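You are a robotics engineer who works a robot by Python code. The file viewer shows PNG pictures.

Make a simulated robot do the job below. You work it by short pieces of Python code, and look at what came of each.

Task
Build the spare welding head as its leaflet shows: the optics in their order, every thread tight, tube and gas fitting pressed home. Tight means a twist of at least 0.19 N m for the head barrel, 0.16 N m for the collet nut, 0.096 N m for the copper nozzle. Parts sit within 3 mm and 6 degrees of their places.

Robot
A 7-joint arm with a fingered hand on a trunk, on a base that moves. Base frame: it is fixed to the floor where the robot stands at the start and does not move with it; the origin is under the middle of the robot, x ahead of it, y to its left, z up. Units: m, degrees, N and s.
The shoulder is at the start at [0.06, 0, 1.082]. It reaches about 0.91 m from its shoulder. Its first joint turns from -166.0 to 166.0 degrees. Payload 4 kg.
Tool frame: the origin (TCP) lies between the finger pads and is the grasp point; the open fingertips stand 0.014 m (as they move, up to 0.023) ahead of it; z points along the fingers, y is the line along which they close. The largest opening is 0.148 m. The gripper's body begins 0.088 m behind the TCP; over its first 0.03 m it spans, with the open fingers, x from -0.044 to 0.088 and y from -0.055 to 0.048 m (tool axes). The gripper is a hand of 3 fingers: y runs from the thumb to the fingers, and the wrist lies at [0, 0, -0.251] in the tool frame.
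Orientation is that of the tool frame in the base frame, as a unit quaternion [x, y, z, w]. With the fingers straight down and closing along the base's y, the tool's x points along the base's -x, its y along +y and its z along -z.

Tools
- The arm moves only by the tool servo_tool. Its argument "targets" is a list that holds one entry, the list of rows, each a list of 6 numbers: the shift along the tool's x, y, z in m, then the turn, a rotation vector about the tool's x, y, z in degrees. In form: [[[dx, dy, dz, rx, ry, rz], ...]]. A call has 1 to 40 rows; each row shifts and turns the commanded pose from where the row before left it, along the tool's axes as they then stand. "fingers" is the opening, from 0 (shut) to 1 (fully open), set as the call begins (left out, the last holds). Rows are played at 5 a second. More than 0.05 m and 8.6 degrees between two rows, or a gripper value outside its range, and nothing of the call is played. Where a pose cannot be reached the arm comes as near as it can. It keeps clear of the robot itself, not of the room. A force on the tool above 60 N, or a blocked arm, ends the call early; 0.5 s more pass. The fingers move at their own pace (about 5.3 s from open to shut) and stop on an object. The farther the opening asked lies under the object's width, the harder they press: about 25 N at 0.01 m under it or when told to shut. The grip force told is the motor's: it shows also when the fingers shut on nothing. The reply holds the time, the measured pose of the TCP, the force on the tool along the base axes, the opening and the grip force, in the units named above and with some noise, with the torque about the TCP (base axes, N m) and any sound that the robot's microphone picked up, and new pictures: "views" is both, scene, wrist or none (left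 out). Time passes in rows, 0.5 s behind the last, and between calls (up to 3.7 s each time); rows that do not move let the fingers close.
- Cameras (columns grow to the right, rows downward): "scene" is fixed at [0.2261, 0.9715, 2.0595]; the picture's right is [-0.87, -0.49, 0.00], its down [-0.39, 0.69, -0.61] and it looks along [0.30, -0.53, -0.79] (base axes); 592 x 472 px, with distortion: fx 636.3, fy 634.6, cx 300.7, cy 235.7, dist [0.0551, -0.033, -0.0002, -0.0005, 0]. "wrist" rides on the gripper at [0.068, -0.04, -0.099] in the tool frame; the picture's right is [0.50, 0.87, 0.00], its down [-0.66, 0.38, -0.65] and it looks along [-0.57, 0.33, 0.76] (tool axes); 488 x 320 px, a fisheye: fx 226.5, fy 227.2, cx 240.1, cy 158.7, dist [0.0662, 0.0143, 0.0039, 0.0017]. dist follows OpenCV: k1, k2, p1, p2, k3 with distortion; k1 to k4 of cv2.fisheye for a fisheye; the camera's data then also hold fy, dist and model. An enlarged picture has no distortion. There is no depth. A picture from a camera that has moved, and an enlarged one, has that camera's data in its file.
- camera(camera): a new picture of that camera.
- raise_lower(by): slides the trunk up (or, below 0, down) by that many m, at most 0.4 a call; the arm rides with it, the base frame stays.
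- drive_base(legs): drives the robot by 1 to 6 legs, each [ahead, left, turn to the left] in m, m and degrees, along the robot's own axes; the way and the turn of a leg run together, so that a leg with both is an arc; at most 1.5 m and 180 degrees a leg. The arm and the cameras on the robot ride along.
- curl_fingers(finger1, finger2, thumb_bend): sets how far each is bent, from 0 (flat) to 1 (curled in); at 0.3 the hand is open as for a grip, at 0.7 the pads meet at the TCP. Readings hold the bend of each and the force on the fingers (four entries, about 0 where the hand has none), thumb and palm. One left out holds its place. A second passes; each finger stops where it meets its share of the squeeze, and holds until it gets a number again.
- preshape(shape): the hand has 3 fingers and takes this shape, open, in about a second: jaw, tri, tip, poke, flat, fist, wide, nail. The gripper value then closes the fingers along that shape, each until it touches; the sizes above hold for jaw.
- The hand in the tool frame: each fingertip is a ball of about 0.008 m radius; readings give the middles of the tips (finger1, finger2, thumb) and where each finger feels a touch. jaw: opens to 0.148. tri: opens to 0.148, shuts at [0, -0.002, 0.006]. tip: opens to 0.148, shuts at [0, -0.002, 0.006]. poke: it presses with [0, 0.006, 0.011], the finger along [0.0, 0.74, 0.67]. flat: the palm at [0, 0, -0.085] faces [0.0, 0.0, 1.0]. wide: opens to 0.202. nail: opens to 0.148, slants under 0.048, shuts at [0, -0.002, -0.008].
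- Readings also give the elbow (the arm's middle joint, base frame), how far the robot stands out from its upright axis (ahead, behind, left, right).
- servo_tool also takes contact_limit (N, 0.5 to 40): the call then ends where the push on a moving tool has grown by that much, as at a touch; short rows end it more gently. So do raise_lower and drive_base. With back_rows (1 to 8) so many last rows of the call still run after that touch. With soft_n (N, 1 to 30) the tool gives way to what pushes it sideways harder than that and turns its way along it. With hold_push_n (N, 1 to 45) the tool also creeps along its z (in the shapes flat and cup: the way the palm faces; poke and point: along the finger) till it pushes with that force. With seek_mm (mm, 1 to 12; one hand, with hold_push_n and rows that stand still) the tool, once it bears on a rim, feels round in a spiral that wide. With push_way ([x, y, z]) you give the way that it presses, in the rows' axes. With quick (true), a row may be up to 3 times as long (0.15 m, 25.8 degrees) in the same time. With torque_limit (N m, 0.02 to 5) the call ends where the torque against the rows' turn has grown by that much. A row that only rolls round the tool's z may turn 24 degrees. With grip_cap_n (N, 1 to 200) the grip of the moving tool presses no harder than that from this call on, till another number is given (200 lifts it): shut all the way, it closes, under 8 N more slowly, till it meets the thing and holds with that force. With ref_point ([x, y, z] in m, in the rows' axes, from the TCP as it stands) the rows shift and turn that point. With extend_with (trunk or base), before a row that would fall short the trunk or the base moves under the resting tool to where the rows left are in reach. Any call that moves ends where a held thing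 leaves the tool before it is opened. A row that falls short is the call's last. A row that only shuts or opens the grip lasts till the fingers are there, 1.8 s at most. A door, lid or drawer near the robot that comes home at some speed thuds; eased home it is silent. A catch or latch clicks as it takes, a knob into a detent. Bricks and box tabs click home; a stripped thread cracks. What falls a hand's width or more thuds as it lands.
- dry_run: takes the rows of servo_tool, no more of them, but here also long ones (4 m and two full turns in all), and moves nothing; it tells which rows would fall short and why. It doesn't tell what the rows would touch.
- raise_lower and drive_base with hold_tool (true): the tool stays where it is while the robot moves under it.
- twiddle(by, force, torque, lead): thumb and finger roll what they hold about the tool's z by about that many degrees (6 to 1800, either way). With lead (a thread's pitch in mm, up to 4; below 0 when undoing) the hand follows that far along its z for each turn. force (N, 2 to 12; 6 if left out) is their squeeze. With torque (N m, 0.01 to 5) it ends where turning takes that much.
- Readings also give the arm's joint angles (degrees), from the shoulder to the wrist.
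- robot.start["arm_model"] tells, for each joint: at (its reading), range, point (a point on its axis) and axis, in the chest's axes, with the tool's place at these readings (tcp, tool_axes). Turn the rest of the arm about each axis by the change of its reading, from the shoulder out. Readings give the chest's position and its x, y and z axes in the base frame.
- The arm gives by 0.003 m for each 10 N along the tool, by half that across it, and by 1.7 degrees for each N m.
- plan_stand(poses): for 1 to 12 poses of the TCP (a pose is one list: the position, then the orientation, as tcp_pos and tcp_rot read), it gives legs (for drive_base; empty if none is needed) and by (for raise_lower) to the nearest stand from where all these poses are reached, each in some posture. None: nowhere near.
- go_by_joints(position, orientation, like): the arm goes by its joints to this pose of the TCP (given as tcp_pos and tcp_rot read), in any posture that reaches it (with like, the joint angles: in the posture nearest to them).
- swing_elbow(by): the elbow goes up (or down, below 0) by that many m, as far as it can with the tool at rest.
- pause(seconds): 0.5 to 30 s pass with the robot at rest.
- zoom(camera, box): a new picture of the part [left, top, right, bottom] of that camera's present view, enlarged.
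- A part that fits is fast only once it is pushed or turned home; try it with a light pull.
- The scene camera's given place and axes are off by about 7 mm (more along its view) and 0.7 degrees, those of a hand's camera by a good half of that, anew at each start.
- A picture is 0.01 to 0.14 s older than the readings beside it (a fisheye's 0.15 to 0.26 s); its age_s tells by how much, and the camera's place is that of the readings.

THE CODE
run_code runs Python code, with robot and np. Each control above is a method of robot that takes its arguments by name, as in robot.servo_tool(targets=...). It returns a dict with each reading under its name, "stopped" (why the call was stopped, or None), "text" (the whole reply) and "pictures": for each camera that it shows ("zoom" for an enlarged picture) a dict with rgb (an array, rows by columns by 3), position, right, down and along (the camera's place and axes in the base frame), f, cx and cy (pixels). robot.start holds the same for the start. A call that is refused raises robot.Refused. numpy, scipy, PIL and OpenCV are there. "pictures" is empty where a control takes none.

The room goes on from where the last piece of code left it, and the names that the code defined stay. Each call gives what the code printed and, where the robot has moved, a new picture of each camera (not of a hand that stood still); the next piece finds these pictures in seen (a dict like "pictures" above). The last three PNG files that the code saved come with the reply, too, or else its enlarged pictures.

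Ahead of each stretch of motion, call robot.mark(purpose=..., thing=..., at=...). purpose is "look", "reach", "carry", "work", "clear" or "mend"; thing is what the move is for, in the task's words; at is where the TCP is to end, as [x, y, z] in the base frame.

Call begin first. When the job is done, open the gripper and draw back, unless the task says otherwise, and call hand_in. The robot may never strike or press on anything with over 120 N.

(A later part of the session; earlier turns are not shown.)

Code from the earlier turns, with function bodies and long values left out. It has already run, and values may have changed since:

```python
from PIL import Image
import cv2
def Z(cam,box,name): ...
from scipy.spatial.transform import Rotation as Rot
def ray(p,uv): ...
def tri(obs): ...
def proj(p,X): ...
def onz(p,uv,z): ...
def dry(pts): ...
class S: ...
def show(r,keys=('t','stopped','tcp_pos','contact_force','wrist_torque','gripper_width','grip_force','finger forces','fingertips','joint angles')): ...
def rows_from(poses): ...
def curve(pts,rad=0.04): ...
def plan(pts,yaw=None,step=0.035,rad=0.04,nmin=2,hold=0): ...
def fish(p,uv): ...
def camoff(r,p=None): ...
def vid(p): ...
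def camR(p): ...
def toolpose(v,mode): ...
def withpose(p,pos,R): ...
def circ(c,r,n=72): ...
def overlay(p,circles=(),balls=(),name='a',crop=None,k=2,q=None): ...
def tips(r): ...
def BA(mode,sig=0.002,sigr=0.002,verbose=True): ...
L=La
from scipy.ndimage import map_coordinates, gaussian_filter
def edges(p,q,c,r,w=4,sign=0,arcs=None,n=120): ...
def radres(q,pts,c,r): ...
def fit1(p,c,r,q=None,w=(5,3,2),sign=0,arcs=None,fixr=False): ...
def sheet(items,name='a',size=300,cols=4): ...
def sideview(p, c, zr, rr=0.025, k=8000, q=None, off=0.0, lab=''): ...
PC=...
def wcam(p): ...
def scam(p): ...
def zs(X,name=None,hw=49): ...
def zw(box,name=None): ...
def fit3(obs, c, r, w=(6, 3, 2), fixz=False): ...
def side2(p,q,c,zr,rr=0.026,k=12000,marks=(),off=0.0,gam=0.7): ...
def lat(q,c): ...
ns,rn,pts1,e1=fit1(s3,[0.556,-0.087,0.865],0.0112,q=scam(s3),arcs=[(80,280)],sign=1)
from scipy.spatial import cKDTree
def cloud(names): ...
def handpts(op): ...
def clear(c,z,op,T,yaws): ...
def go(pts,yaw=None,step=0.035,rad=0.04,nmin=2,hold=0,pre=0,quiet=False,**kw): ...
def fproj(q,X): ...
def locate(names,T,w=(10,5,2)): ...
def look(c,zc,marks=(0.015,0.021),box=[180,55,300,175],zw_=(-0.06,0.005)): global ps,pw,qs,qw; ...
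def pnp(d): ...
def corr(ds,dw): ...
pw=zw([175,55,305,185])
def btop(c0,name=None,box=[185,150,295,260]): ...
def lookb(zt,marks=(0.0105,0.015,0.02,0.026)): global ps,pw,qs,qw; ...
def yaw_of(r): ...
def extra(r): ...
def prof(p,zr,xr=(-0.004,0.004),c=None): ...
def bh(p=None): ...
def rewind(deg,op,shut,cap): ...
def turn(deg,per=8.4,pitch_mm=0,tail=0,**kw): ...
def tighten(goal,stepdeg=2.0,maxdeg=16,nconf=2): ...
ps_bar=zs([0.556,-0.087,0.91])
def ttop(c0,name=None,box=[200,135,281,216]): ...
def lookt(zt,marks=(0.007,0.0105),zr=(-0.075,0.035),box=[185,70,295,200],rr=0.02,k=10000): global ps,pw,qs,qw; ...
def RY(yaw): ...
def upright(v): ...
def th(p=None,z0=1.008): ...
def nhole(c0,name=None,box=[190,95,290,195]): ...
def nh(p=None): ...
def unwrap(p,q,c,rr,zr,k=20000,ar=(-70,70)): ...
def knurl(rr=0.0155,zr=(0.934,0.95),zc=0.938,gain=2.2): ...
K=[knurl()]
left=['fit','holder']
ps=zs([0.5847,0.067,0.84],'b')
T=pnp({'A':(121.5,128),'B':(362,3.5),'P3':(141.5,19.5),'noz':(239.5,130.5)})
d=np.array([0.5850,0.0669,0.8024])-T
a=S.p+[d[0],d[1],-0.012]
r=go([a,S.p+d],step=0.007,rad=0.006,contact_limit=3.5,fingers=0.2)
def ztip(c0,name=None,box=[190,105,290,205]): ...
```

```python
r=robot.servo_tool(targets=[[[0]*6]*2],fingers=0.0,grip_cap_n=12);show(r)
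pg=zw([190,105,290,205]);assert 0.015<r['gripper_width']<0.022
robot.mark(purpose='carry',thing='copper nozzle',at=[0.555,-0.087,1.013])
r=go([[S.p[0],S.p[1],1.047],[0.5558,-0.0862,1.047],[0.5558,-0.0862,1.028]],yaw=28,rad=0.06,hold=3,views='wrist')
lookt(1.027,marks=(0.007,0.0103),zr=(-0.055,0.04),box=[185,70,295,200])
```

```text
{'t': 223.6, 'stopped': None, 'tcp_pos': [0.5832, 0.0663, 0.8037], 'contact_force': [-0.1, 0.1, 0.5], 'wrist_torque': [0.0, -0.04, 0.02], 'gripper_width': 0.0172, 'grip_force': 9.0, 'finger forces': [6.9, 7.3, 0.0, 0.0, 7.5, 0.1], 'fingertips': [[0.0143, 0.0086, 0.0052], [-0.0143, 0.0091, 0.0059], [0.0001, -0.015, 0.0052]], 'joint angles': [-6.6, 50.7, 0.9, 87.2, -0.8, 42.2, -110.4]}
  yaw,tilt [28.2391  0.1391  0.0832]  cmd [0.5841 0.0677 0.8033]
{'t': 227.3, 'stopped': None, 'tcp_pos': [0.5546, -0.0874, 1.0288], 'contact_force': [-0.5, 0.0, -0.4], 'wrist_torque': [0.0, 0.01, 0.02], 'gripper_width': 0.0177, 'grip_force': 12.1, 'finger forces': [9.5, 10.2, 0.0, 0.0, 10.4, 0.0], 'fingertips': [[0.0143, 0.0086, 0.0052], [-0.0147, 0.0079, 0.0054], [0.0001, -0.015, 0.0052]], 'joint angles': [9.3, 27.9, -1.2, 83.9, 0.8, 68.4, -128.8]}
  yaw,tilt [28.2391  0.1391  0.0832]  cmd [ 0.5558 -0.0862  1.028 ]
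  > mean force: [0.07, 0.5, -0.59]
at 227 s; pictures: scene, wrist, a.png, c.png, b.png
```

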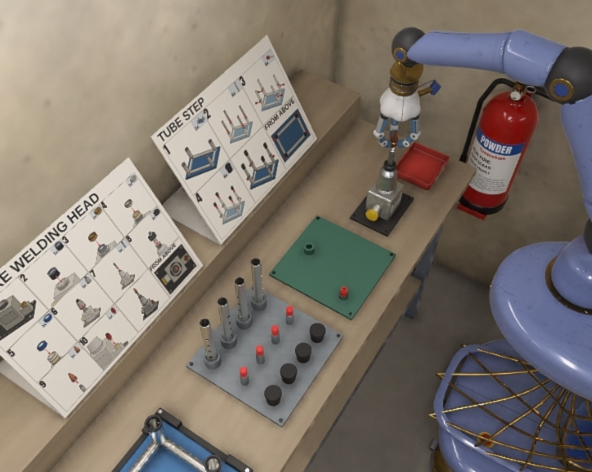

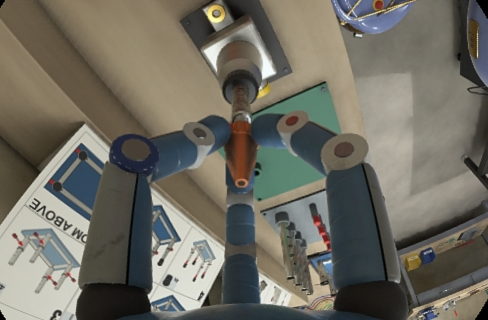

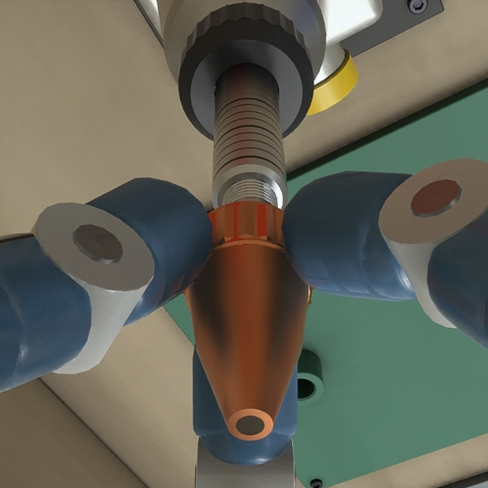

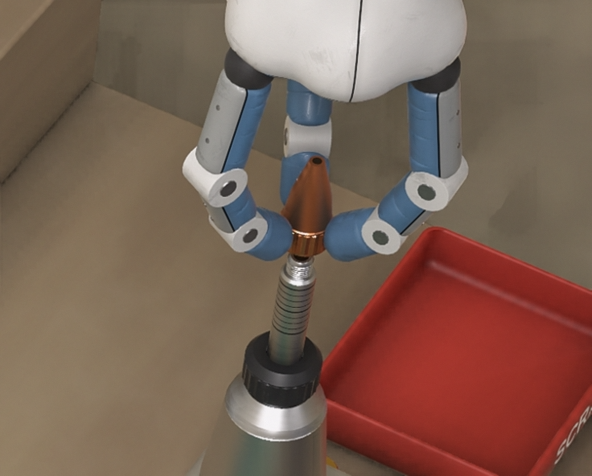

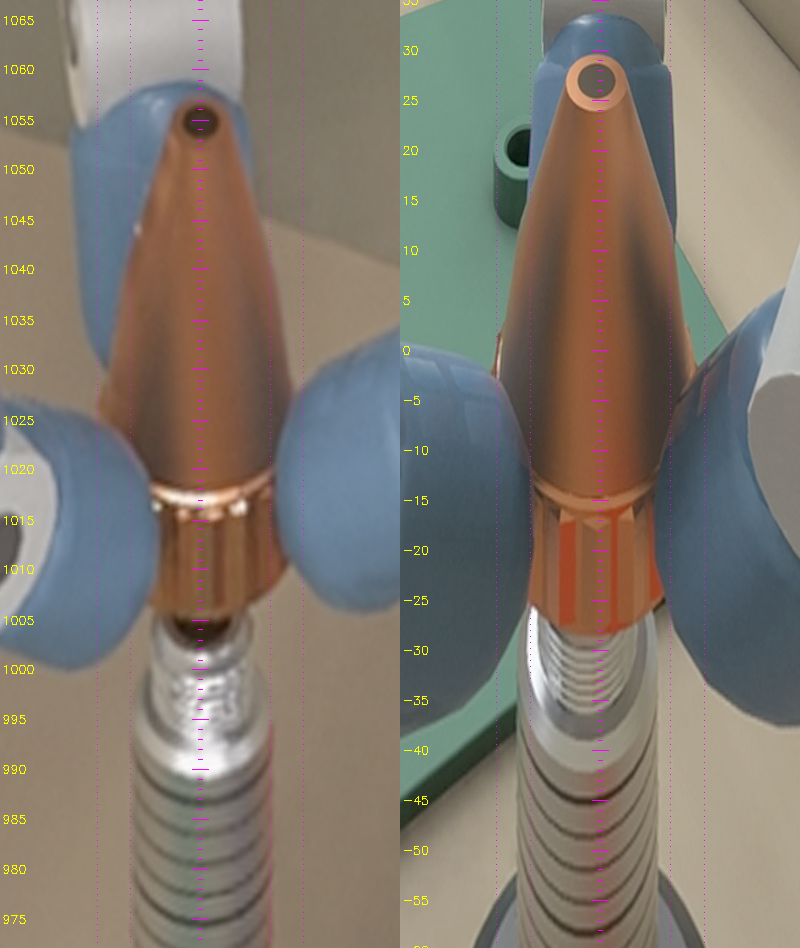

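```python
def zh(p=None,z0=1.038):
    p=p or zs([0.556,-0.087,1.005]);q=scam(p);z,v=prof(p,(z0-0.005,z0+0.005),(-0.0008,0.0012));zc=z[np.argmin(gaussian_filter(v,18))]
    c,rr,pts,e=fit1(p,[ns[0],ns[1],zc],0.0018,q=q,w=(2.5,1.5),sign=1);o,d=ray(q,proj(q,c));t=((ns[:2]-o[:2])@d[:2])/(d[:2]@d[:2]);X=o+t*d
    print('nozzle tip z',round(X[2]*1000,2),'lat',round(1000*(X[:2]-ns[:2])@lat(q,ns),2),'r',round(rr*1000,2));return X[2]
d=corr(0.45,-0.8);a=S.p+[d[0],d[1],-0.003]
r=go([a,a+[0,0,-0.015]],step=0.0025,rad=0.001,contact_limit=2.5,views='wrist')
lookt(r['tcp_pos'][2],marks=(0.007,0.0103),zr=(-0.045,0.04),box=[185,70,295,200]);zh(ps,r['tcp_pos'][2]+0.026)
```

```text
corr [-0.0006  0.0005]
{'t': 229.5, 'stopped': "stopped in row 8: the force on the tool changed by as much as was asked; the commanded pose now lies on the row's line, as far along as the tool got", 'tcp_pos': [0.5556, -0.0865, 1.0143], 'contact_force': [-0.3, -0.2, 1.4], 'wrist_torque': [0.01, -0.03, 0.01], 'gripper_width': 0.0179, 'grip_force': 11.9, 'finger forces': [10.6, 10.5, 0.0, 0.0, 11.4, 0.0], 'fingertips': [[0.0143, 0.0086, 0.0052], [-0.0147, 0.0079, 0.0054], [0.0001, -0.015, 0.0052]], 'joint angles': [9.3, 28.5, -1.1, 85.5, 0.7, 66.2, -128.7]}
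  yaw,tilt [28.2391  0.1391  0.0832]  cmd [ 0.5552 -0.0857  1.0148]
  > stopped in row 8: the force on the tool changed by as much as was asked; the commanded pose now lies on the row's line, as far along as the tool got
nozzle tip z 1040.6 lat 0.15 r 1.83
at 230 s; pictures: scene, wrist, a.png, c.png, b.png
```

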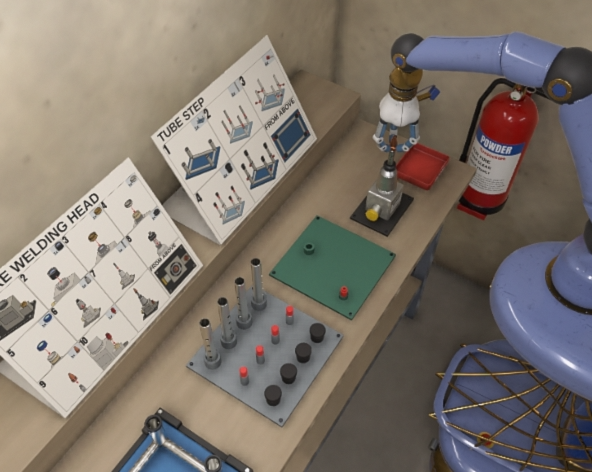

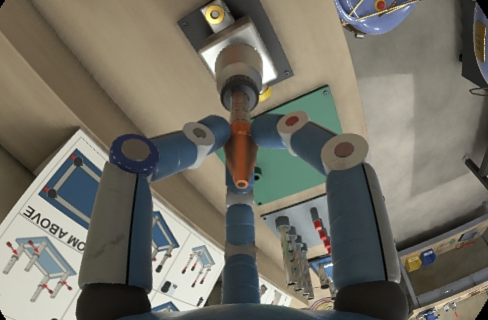

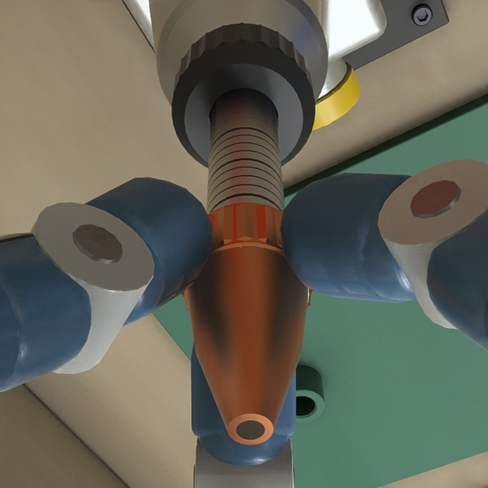

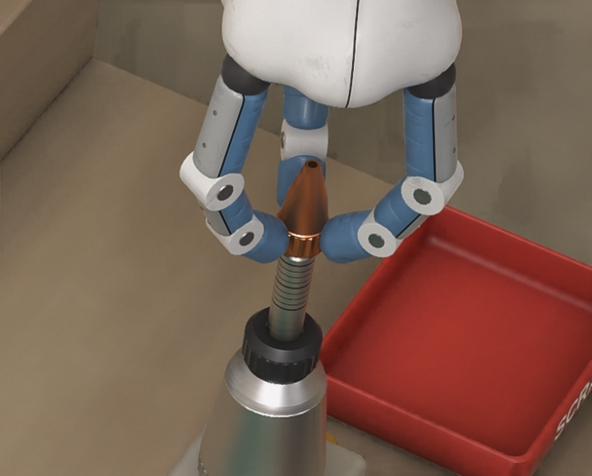

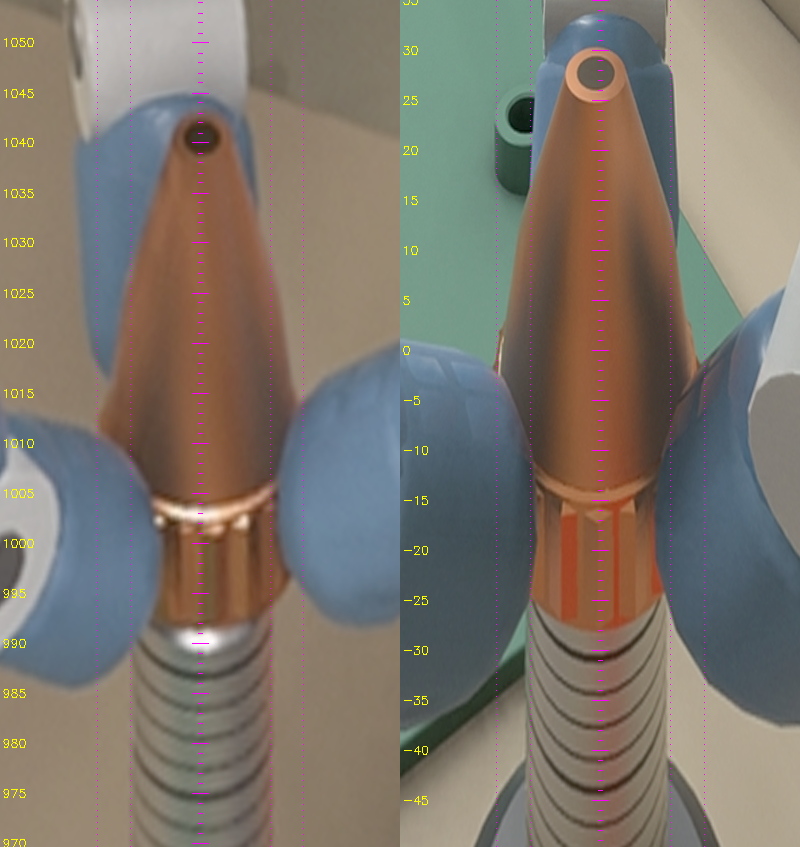

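```python
robot.mark(purpose='work',thing='copper nozzle',at=[0.555,-0.087,1.011])
r=turn(324,per=13.5,hold_push_n=2,torque_limit=0.08,views='wrist')
lookt(1.014,marks=(0.007,0.0103),zr=(-0.045,0.04),box=[185,70,295,200])
def ze(p=None):
    p=p or zs([0.556,-0.087,1.0]);z,v=prof(p,(0.998,1.006),(0.0,0.003));print('nozzle ring',round(1000*z[np.argmax(gaussian_filter(v,6))],2))
ze(ps)
```

```text
{'t': 234.8, 'stopped': None, 'tcp_pos': [0.5559, -0.0874, 1.0125], 'contact_force': [-0.3, -1.0, 3.0], 'wrist_torque': [0.03, -0.03, 0.02], 'gripper_width': 0.0175, 'grip_force': 12.4, 'finger forces': [10.1, 9.8, 0.1, 0.0, 10.9, 0.0], 'fingertips': [[0.0126, 0.0074, 0.0053], [-0.0147, 0.0079, 0.0054], [0.0001, -0.015, 0.0052]], 'joint angles': [-29.2, 43.2, -63.2, 85.7, 39.4, 75.4, 168.2]}
  yaw,tilt [63.9135  0.0241  0.2552]  cmd [ 0.5552 -0.0857  1.0125]
nozzle ring 1001.9
at 235 s; pictures: scene, wrist, a.png, c.png, b.png
```

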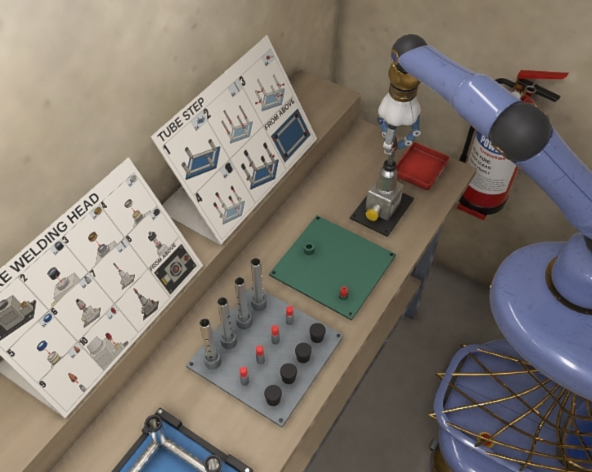

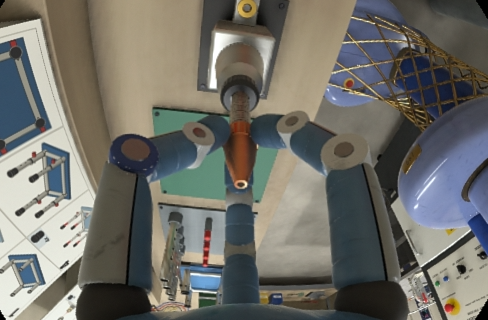

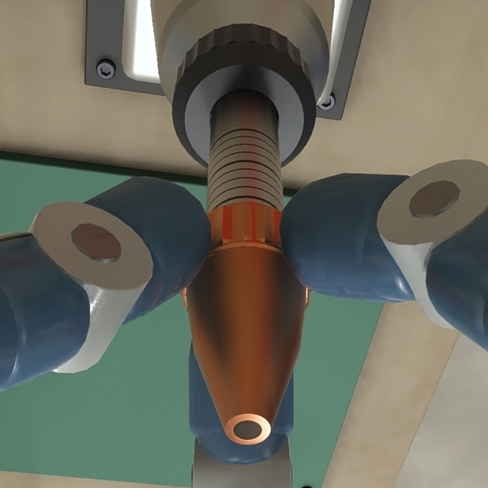

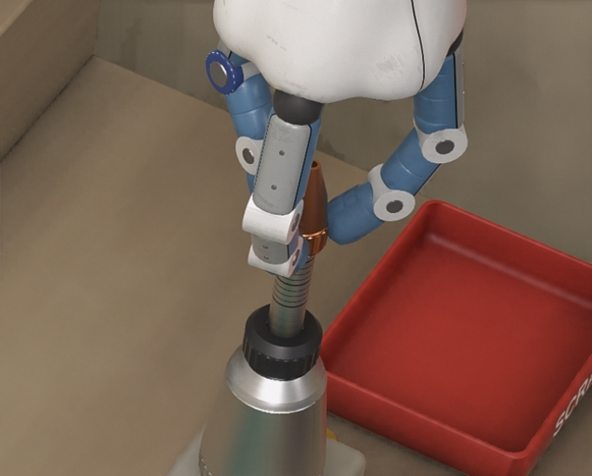

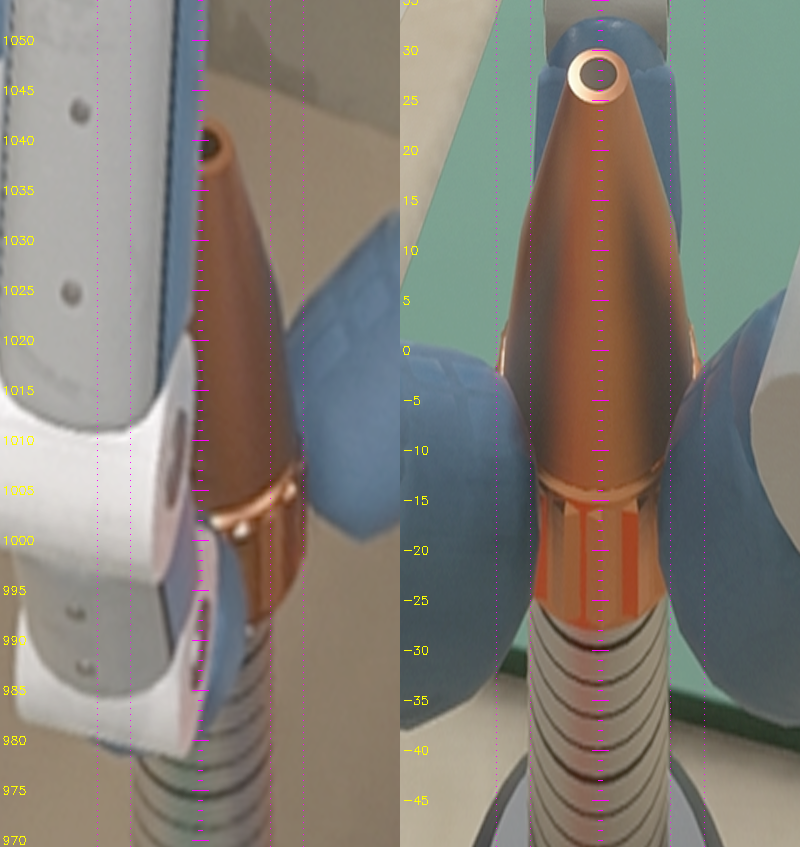

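```python
r=rewind(324,0.2,0.0,14);zh(None,1.0395);S.p[2]=r['tcp_pos'][2]
r=turn(320,pitch_mm=1.0,torque_limit=0.08,views='wrist')
lookt(1.014,marks=(0.007,0.0103),zr=(-0.045,0.04),box=[185,70,295,200]);ze(ps)
```

```text
{'t': 240.8, 'stopped': None, 'tcp_pos': [0.5548, -0.086, 1.012], 'contact_force': [0.0, -0.2, -0.2], 'wrist_torque': [0.01, 0.01, 0.04], 'gripper_width': 0.0169, 'grip_force': 9.8, 'finger forces': [12.1, 11.7, 0.0, 0.0, 11.9, 0.0], 'fingertips': [[0.0127, 0.0078, 0.0061], [-0.0142, 0.0082, 0.0047], [-0.0003, -0.0152, 0.0052]], 'joint angles': [13.2, 28.6, 4.5, 85.8, -2.3, 65.9, -126.4]}
  yaw,tilt [28.128   0.2502  0.0555]  cmd [ 0.5552 -0.0857  1.0125]
  > mean force: [-0.21, -0.22, 0.14]
[340.0, -50.0] [0.2482, -0.0397, 1.3631]
nozzle tip z 1039.97 lat 0.26 r 1.88
{'t': 249.5, 'stopped': None, 'tcp_pos': [0.5537, -0.0869, 1.0134], 'contact_force': [-1.3, 0.3, -0.9], 'wrist_torque': [-0.01, 0.01, 0.04], 'gripper_width': 0.0153, 'grip_force': 9.6, 'finger forces': [8.8, 7.9, 0.0, 0.0, 8.3, 0.1], 'fingertips': [[0.0136, 0.0085, 0.0061], [-0.0142, 0.0082, 0.0047], [-0.0001, -0.0145, 0.0063]], 'joint angles': [-28.7, 42.3, -61.5, 86.0, 37.9, 74.3, 165.3]}
  yaw,tilt [67.7298 -0.1591 -0.0313]  cmd [ 0.5552 -0.0857  1.0111]
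nozzle ring 998.95
at 249 s; pictures: scene, wrist, a.png, c.png, b.png
```

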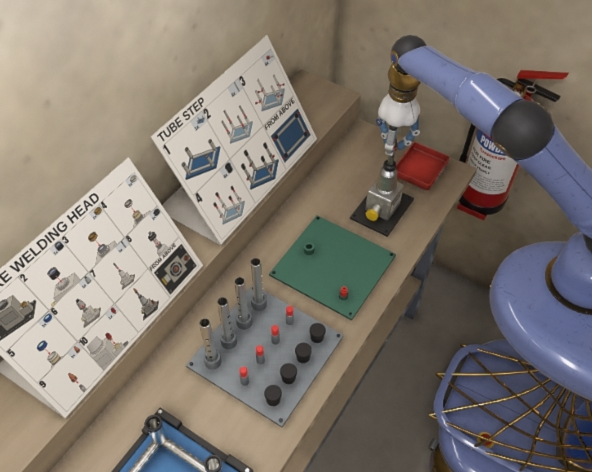

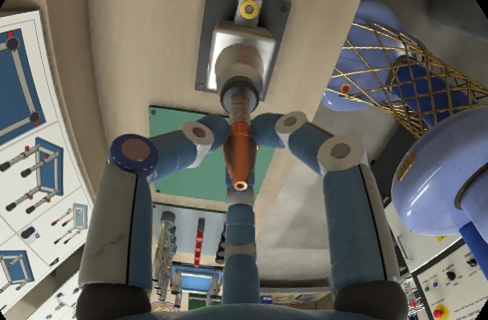

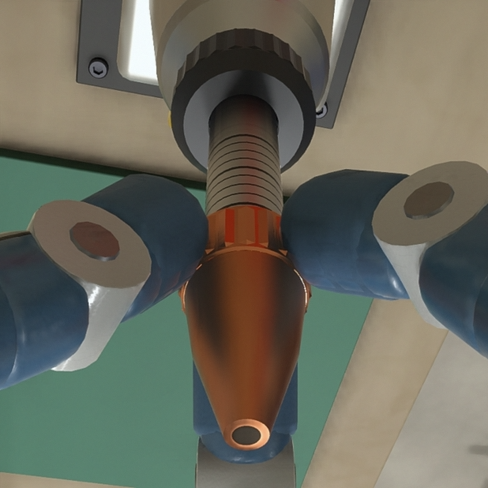

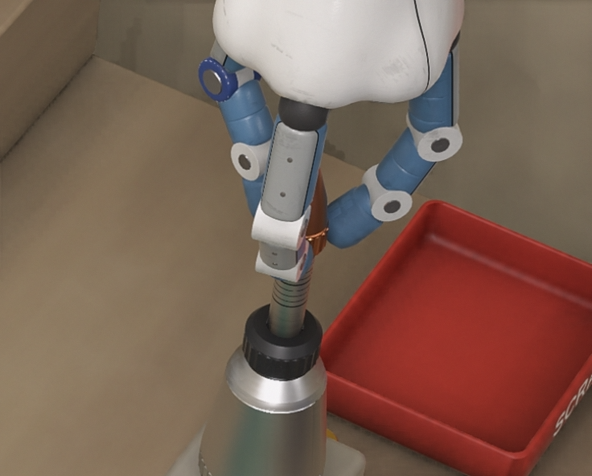

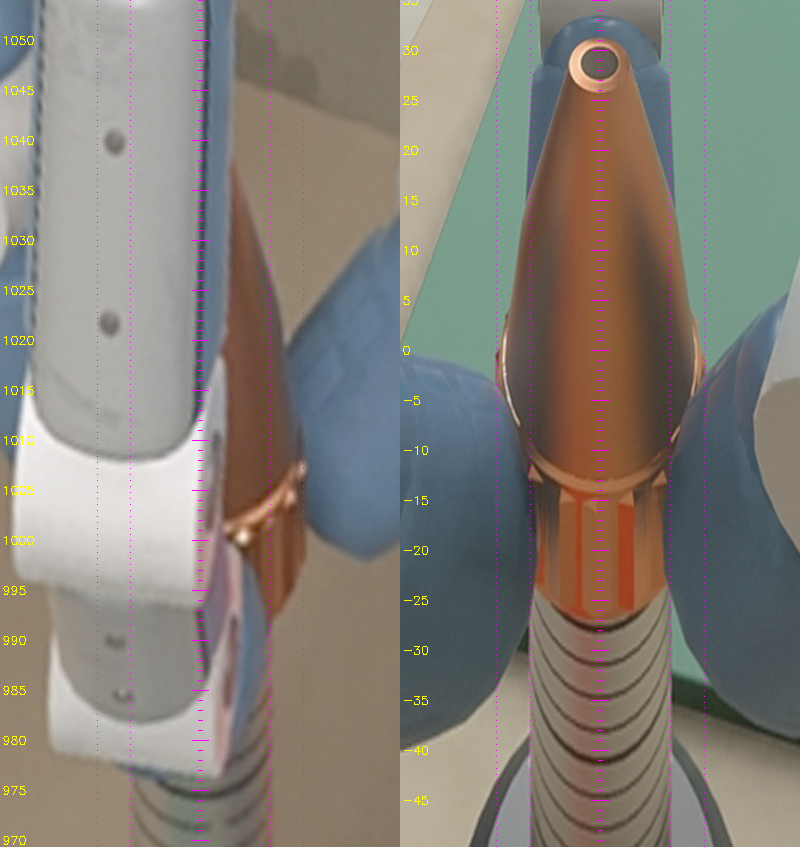

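```python
r=rewind(320,0.2,0.0,20);zh(None,1.039);S.p[2]=r['tcp_pos'][2]
r=turn(320,pitch_mm=1.0,torque_limit=0.08,views='wrist')
lookt(1.014,marks=(0.007,0.0103),zr=(-0.045,0.04),box=[185,70,295,200])
```

```text
{'t': 255.8, 'stopped': None, 'tcp_pos': [0.555, -0.0878, 1.0123], 'contact_force': [0.5, -1.4, 1.4], 'wrist_torque': [-0.01, -0.04, -0.02], 'gripper_width': 0.017, 'grip_force': 19.9, 'finger forces': [16.0, 17.7, 0.1, 0.0, 17.3, 0.0], 'fingertips': [[0.0136, 0.0074, 0.0049], [-0.014, 0.0073, 0.0047], [-0.0001, -0.0138, 0.0051]], 'joint angles': [14.5, 28.6, 6.1, 85.8, -3.0, 65.8, -125.7]}
  yaw,tilt [27.8779  0.0552  0.2223]  cmd [ 0.5552 -0.0857  1.0111]
  > mean force: [0.24, -0.44, 0.27]
[340.0, -50.0] [0.248, -0.0435, 1.3625]
nozzle tip z 1038.75 lat 0.26 r 1.82
{'t': 264.0, 'stopped': None, 'tcp_pos': [0.5546, -0.0865, 1.0125], 'contact_force': [1.4, -0.4, -0.2], 'wrist_torque': [-0.02, -0.05, 0.0], 'gripper_width': 0.0172, 'grip_force': 19.6, 'finger forces': [16.5, 16.4, 0.0, 0.1, 18.4, 0.1], 'fingertips': [[0.0136, 0.0074, 0.0049], [-0.0141, 0.0065, 0.0045], [-0.0001, -0.0138, 0.0051]], 'joint angles': [-29.0, 42.7, -62.4, 86.0, 38.7, 74.8, 165.0]}
  yaw,tilt [67.5711 -0.1268  0.2227]  cmd [ 0.5552 -0.0857  1.0114]
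at 264 s; pictures: scene, wrist, a.png, c.png, b.png
```

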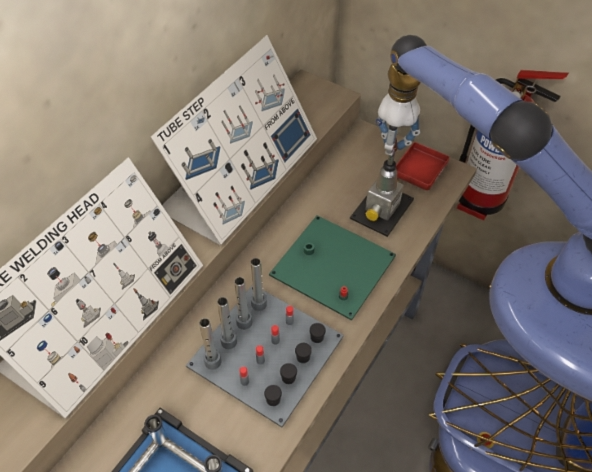

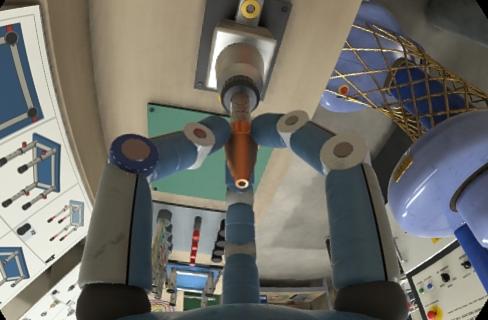

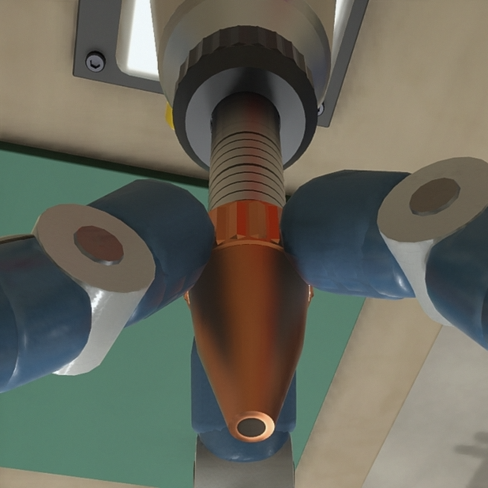

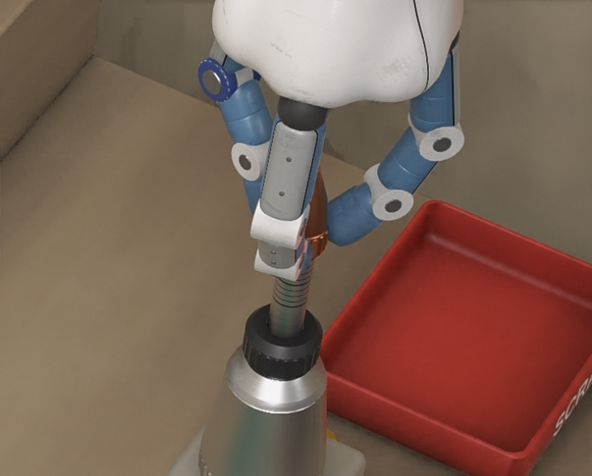

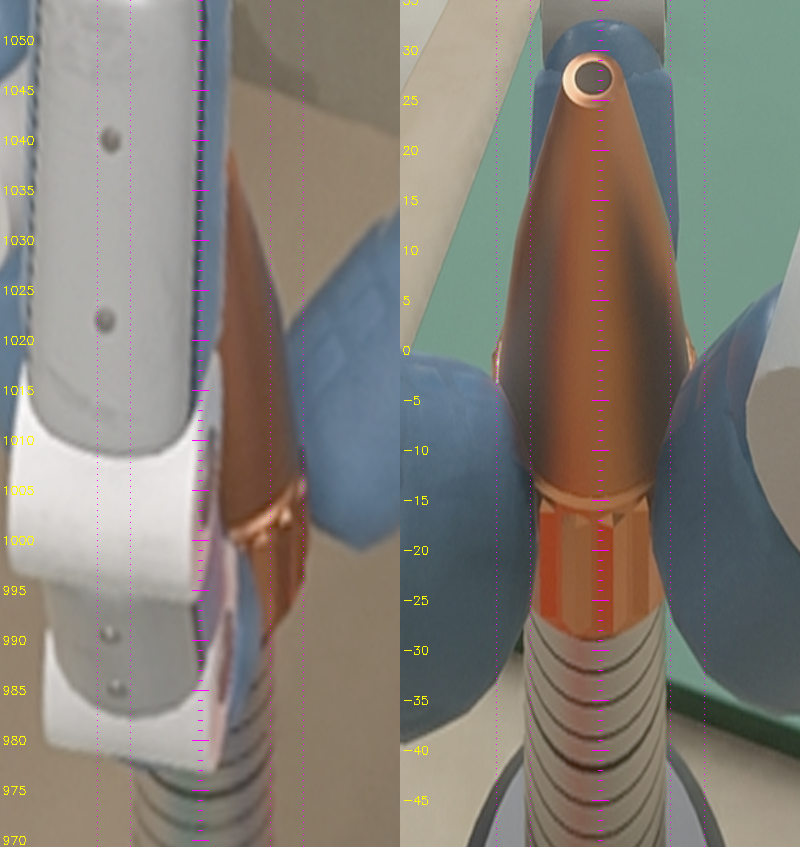

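```python
r=rewind(200,0.2,0.0,200);S.p[2]=r['tcp_pos'][2]
r=turn(180,per=5,pitch_mm=1.0,torque_limit=0.07,views='wrist')
lookt(1.014,marks=(0.007,0.0103),zr=(-0.045,0.04),box=[185,70,295,200])
```

```text
{'t': 269.7, 'stopped': None, 'tcp_pos': [0.5548, -0.0877, 1.0113], 'contact_force': [-2.1, 0.8, 0.1], 'wrist_torque': [0.02, 0.05, 0.02], 'gripper_width': 0.018, 'grip_force': 25.2, 'finger forces': [21.6, 21.1, 0.0, 0.0, 23.0, 0.1], 'fingertips': [[0.0144, 0.0073, 0.0051], [-0.0122, 0.0077, 0.0043], [0.0002, -0.0153, 0.0052]], 'joint angles': [-3.2, 29.5, -18.8, 86.1, 10.1, 66.0, -15.1]}
  yaw,tilt [-92.4309   0.0793   0.0827]  cmd [ 0.5552 -0.0857  1.0114]
  > mean force: [-0.84, -0.13, 0.31]
[220.0, -170.0] [0.2582, -0.0002, 1.3603]
{'t': 275.3, 'stopped': 'stopped in row 25: the torque grew by the amount asked; the commanded pose is now the measured one', 'tcp_pos': [0.5545, -0.0846, 1.0113], 'contact_force': [-1.5, 1.2, 0.8], 'wrist_torque': [0.06, 0.0, 0.1], 'gripper_width': 0.0172, 'grip_force': 25.2, 'finger forces': [22.6, 21.8, 0.1, 0.0, 24.8, 0.1], 'fingertips': [[0.0146, 0.0059, 0.0057], [-0.0113, 0.0075, 0.0045], [0.0002, -0.0153, 0.0052]], 'joint angles': [-19.9, 34.8, -44.3, 86.2, 25.3, 69.4, 93.8]}
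  yaw,tilt [147.9517   0.0469   0.2519]  cmd [ 0.5552 -0.0857  1.0113]
  > stopped in row 25: the torque grew by the amount asked; the commanded pose is now the measured one
at 275 s; pictures: scene, wrist, a.png, c.png, b.png
```

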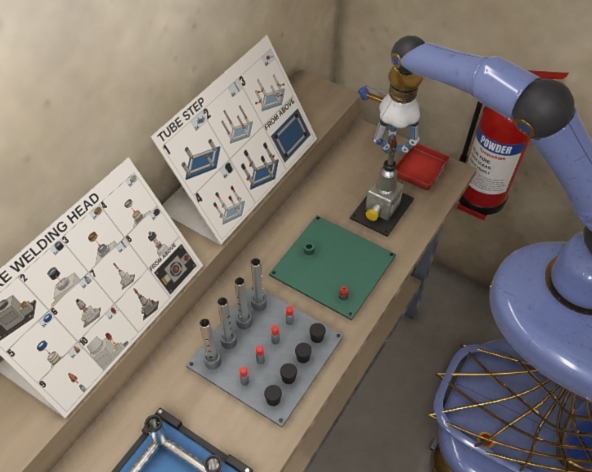

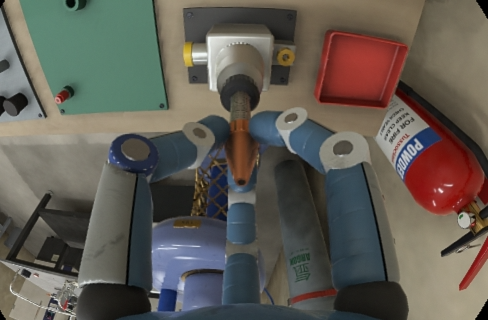

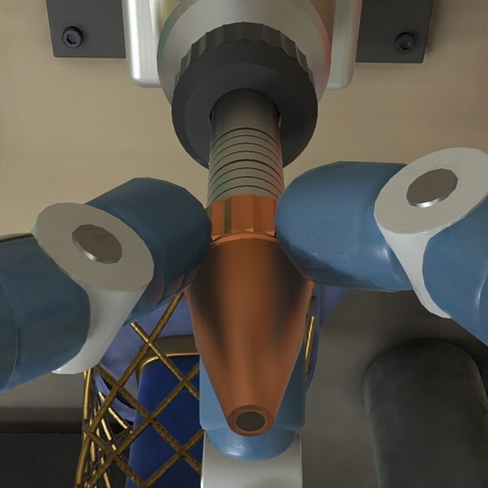

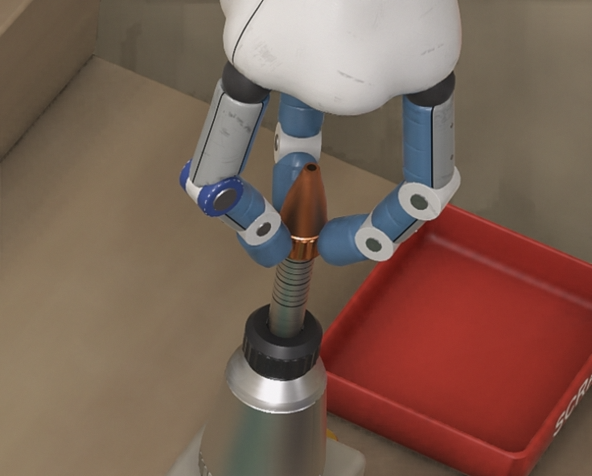

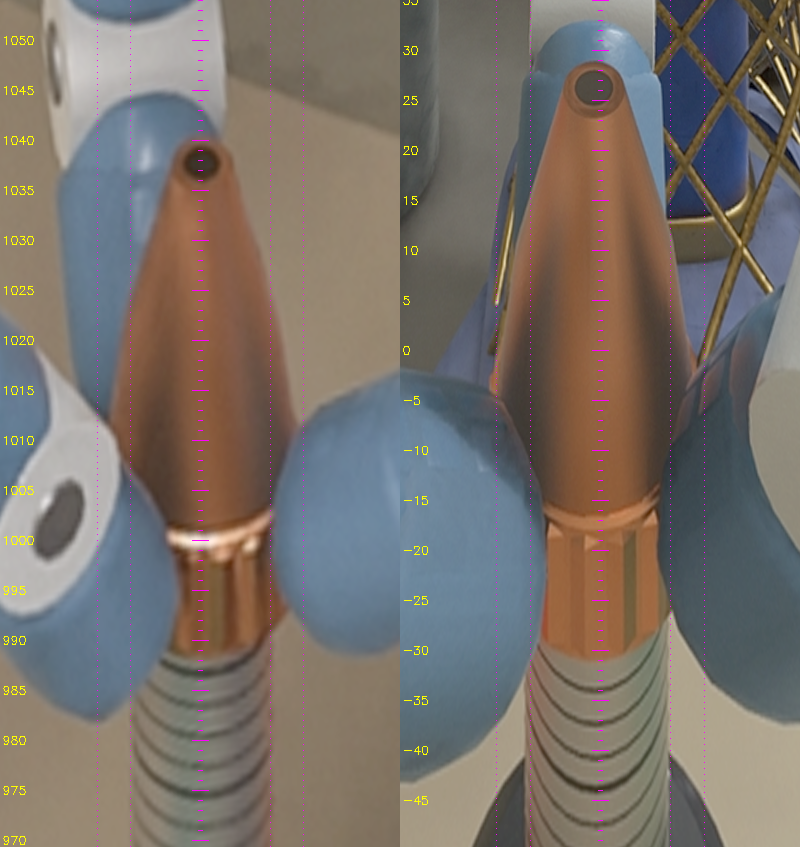

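```python
S.p[:2]=[0.555,-0.086];zh(ps,1.038)
kn=lambda:knurl(0.0103,(0.996,1.012),1.0,1.3)
K=[kn()];TQ=[]
for i in range(4):
    r=robot.servo_tool(targets=[[[0,0,0,0,0,2.5]]]);S.R=S.R*Rot.from_rotvec([0,0,2.5],degrees=True)
    print(round(yaw_of(r),1),r['wrist_torque'],r['contact_force'],r['gripper_width'],r['finger forces'],r['fingertips']);extra(r)
    ts=[r['wrist_torque'][2]]+[robot.pause(seconds=0.5)['wrist_torque'][2] for _ in range(2)];print('   ',ts,np.mean(ts));TQ.append(ts)
    K.append(kn())
    if np.mean(ts)>=0.15 or 'heard' in r['text']: break
Image.fromarray(np.vstack(K)).save('a.png')
```

```text
nozzle tip z 1037.73 lat 0.11 r 1.83
145.3 [0.0, 0.02, 0.09] [-0.3, -0.4, 0.5] 0.0172 [23.3, 22.1, 0.1, 0.0, 24.5, 0.0] [[0.0146, 0.0059, 0.0057], [-0.0113, 0.0075, 0.0045], [0.0002, -0.0153, 0.0052]]
    [0.09, 0.11, 0.07] 0.09000000000000001
143.0 [0.02, -0.01, 0.1] [-0.7, -0.8, 0.5] 0.0174 [22.4, 23.8, 0.0, 0.0, 24.3, 0.0] [[0.0139, 0.0069, 0.0047], [-0.0123, 0.0073, 0.0052], [0.0002, -0.0153, 0.0052]]
    [0.1, 0.07, 0.08] 0.08333333333333333
140.5 [0.01, 0.02, 0.05] [0.8, 0.2, -0.2] 0.0175 [21.4, 24.6, 0.0, 0.0, 24.7, 0.1] [[0.0131, 0.0085, 0.0048], [-0.0128, 0.006, 0.0049], [0.0002, -0.0153, 0.0052]]
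    [0.05, 0.07, -0.01] 0.036666666666666674
137.8 [0.03, -0.03, 0.04] [0.4, 0.2, 0.7] 0.0175 [21.8, 23.7, 0.1, 0.0, 24.0, 0.1] [[0.0131, 0.0085, 0.0048], [-0.0124, 0.0075, 0.0047], [0.0002, -0.0153, 0.0052]]
    [0.04, 0.03, -0.01] 0.02
at 281 s; pictures: scene, wrist, a.png
```

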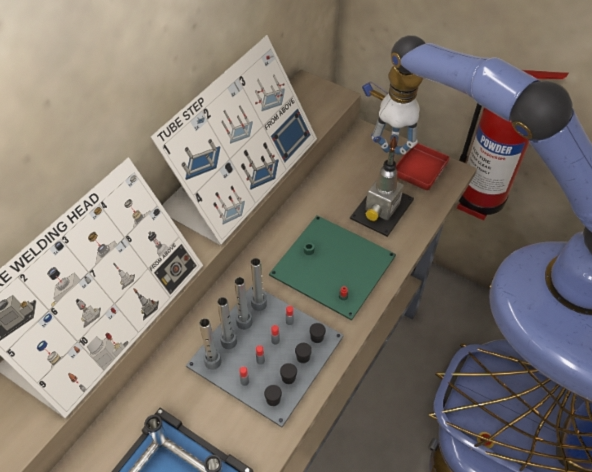

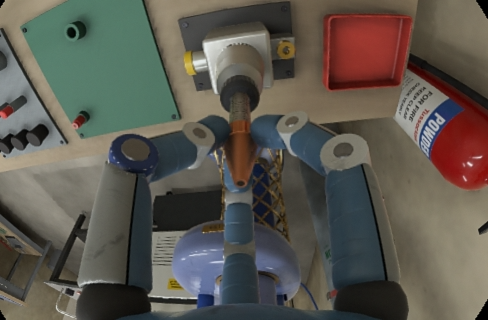

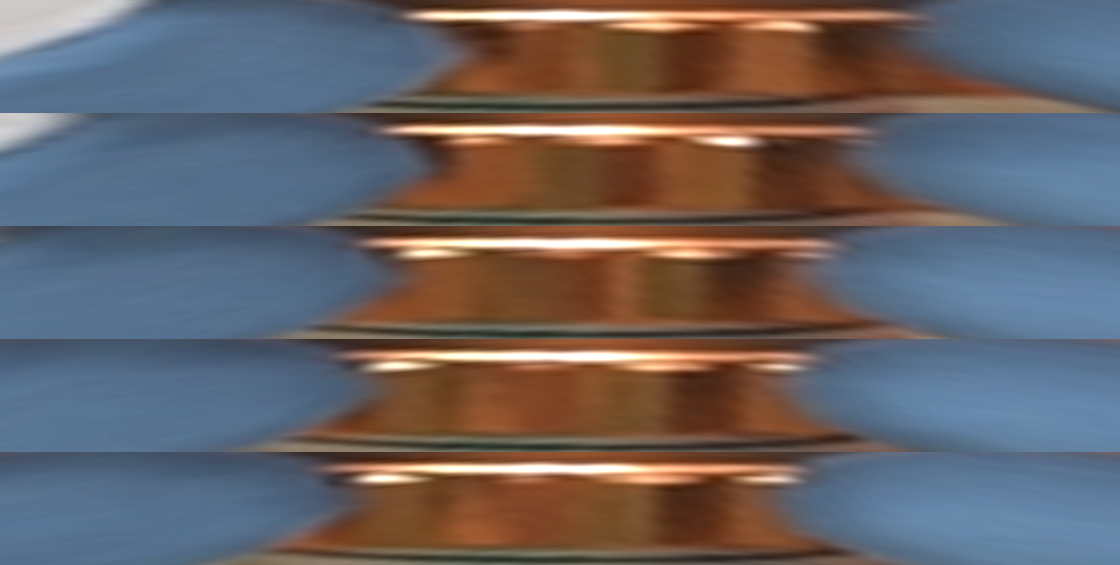

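```python
ps_old,pw_old=ps,pw
lookt(1.014,marks=(0.007,0.0103),zr=(-0.045,0.04),box=[185,70,295,200]);zh(ps,1.038)
ims=[np.clip(unwrap(p,scam(p),ns,0.0155,(0.934,0.95),k=8000)*2.2,0,255).astype(np.uint8) for p in (ps_old,ps)]
pb=zs([0.556,-0.087,0.91]);ims+=[unwrap(p,scam(p),ns,0.026,(0.865,0.879),k=8000) for p in (ps_bar,pb)]
Image.fromarray(np.vstack(ims)).save('a.png')
pz=zw([200,65,281,146]);Image.fromarray(cv2.resize(pz['rgb'][130:420,130:370],None,fx=4,fy=4,interpolation=cv2.INTER_CUBIC)).save('c.png')
```

```text
nozzle tip z 1037.61 lat 0.18 r 1.86
at 281 s; pictures: b.png, a.png, c.png
```

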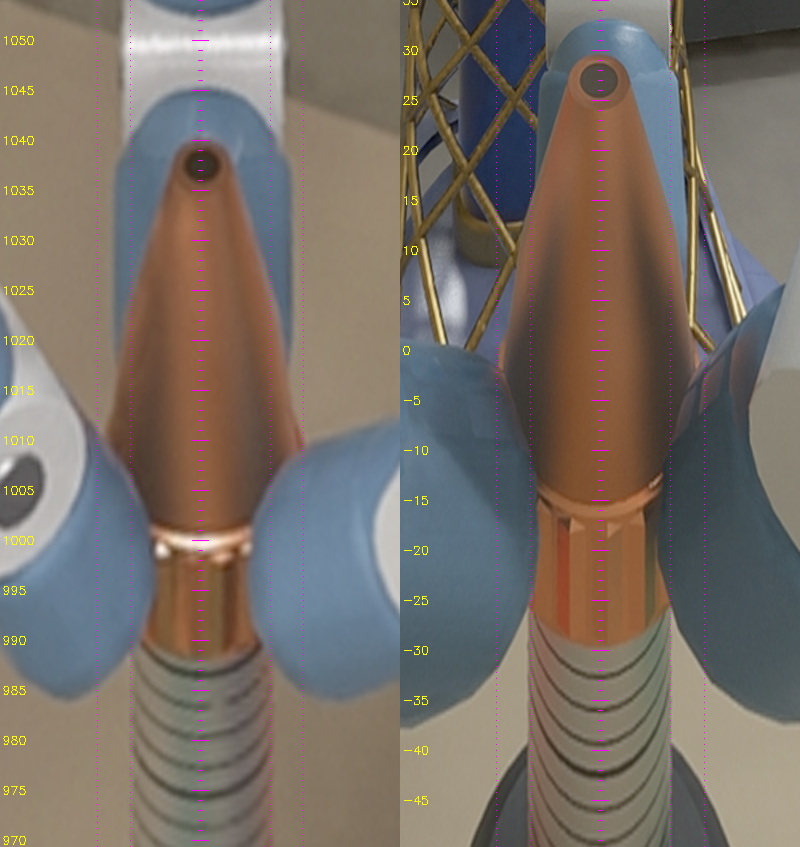

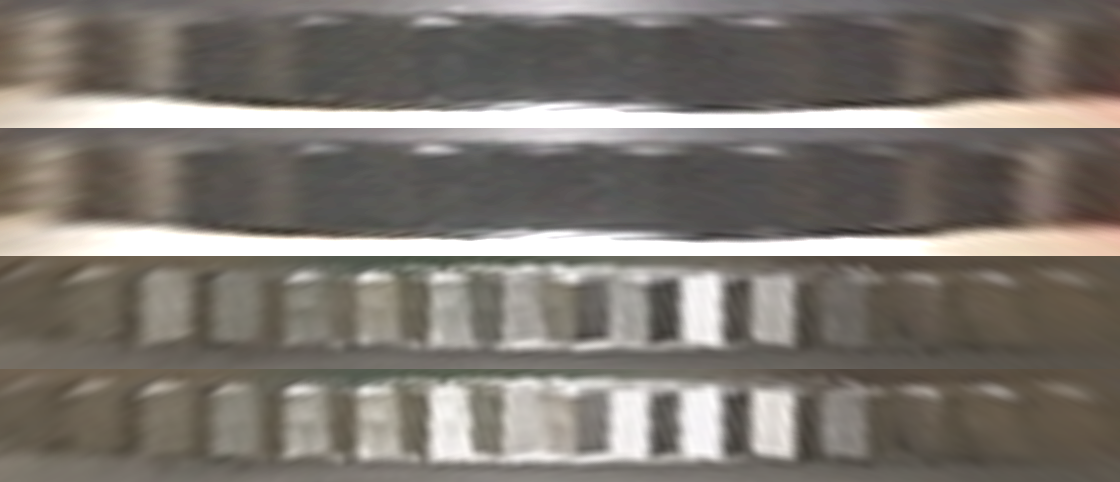

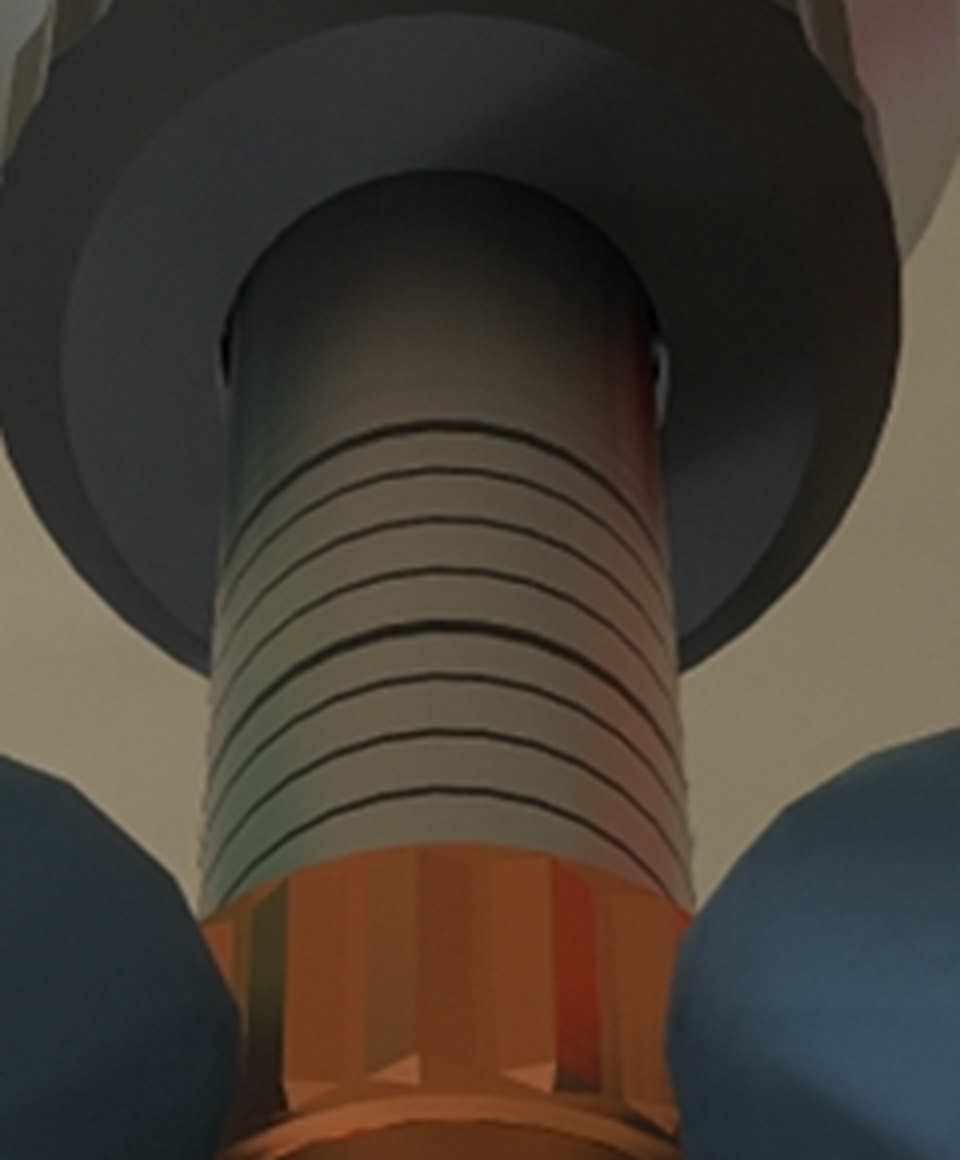

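```python
def ringphase(p,zt=1.011,verbose=True):
    q=wcam(p);g=p['rgb'].astype(np.float32).mean(2)
    c,rr,pts,e=fit1(p,[0,0,0.9515-zt],0.0119,q=q,w=(10,5,2),arcs=[(-100,100)],fixr=True)
    v=q['position'][:2]-c[:2];a0=np.degrees(np.arctan2(v[1],v[0]));ang=a0+np.arange(-58,58,0.5);zz=np.arange(0.966,0.992,0.00004)-zt
    A,Zz=np.meshgrid(np.radians(ang),zz);U=proj(q,np.dstack([c[0]+0.007*np.cos(A),c[1]+0.007*np.sin(A),Zz])).astype(np.float32)
    im=cv2.remap(g,U[...,0],U[...,1],cv2.INTER_CUBIC);im=1-im/gaussian_filter(im,(40,2))
    from scipy.signal import find_peaks
    mid=len(ang)//2;pk,_=find_peaks(gaussian_filter(im[:,mid-5:mid+5].mean(1),3),height=0.12,distance=50);res=[]
    for k in pk:
        if k<35 or k>len(zz)-35: continue
        tr=np.zeros(len(ang))
        for rng in (range(mid,len(ang)),range(mid,-1,-1)):
            kk=float(k)
            for j in rng:
                for it in range(3):
                    w=np.clip(im[:,j],0,None)*np.exp(-0.5*((np.arange(len(zz))-kk)/14)**2);kk=(w*np.arange(len(zz))).sum()/w.sum()
                tr[j]=kk*0.04
        res.append(tr-np.polyval(np.polyfit(ang-a0,tr,5),ang-a0))
    m=np.mean(res,0);w=np.hanning(len(m));out={}
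    for N in range(12,60): out[N]=2*(m*w*np.exp(-1j*N*np.radians(ang))).sum()/w.sum()
    N=max(out,key=lambda n:abs(out[n]))
    if verbose: print(np.round(c,4),len(res),'best N',N,'amp',round(abs(out[N]),4),{n:(round(abs(out[n]),3),round(float((-np.degrees(np.angle(out[n]))/n)%(360/n)),1)) for n in (20,24,28,32,36,40,48)})
    return ang,m
RS=[ringphase(p) for p in (pw_old,pw,pz)]
im=np.full((450,1200,3),255,np.uint8)
for i,(a,m) in enumerate(RS):
    cv2.polylines(im,[np.c_[(a+75)*8,75+150*i-m*700].astype(np.int32)],False,(0,0,0),1)
Image.fromarray(im).save('a.png')
```

```text
[ 0.0013  0.0003 -0.0595] 7 best N 32 amp 0.0273 {20: (np.float64(0.005), 0.2), 24: (np.float64(0.002), 4.7), 28: (np.float64(0.011), 11.6), 32: (np.float64(0.027), 9.1), 36: (np.float64(0.009), 9.1), 40: (np.float64(0.003), 2.5), 48: (np.float64(0.001), 1.7)}
[ 0.0005  0.0004 -0.0595] 7 best N 32 amp 0.0239 {20: (np.float64(0.004), 8.6), 24: (np.float64(0.003), 12.9), 28: (np.float64(0.011), 5.3), 32: (np.float64(0.024), 2.2), 36: (np.float64(0.01), 1.8), 40: (np.float64(0.002), 0.1), 48: (np.float64(0.001), 5.6)}
[ 0.0006  0.0003 -0.0595] 7 best N 31 amp 0.0266 {20: (np.float64(0.001), 12.8), 24: (np.float64(0.002), 14.1), 28: (np.float64(0.012), 5.8), 32: (np.float64(0.026), 3.0), 36: (np.float64(0.007), 2.4), 40: (np.float64(0.001), 7.1), 48: (np.float64(0.001), 3.8)}
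at 281 s; pictures: a.png
```

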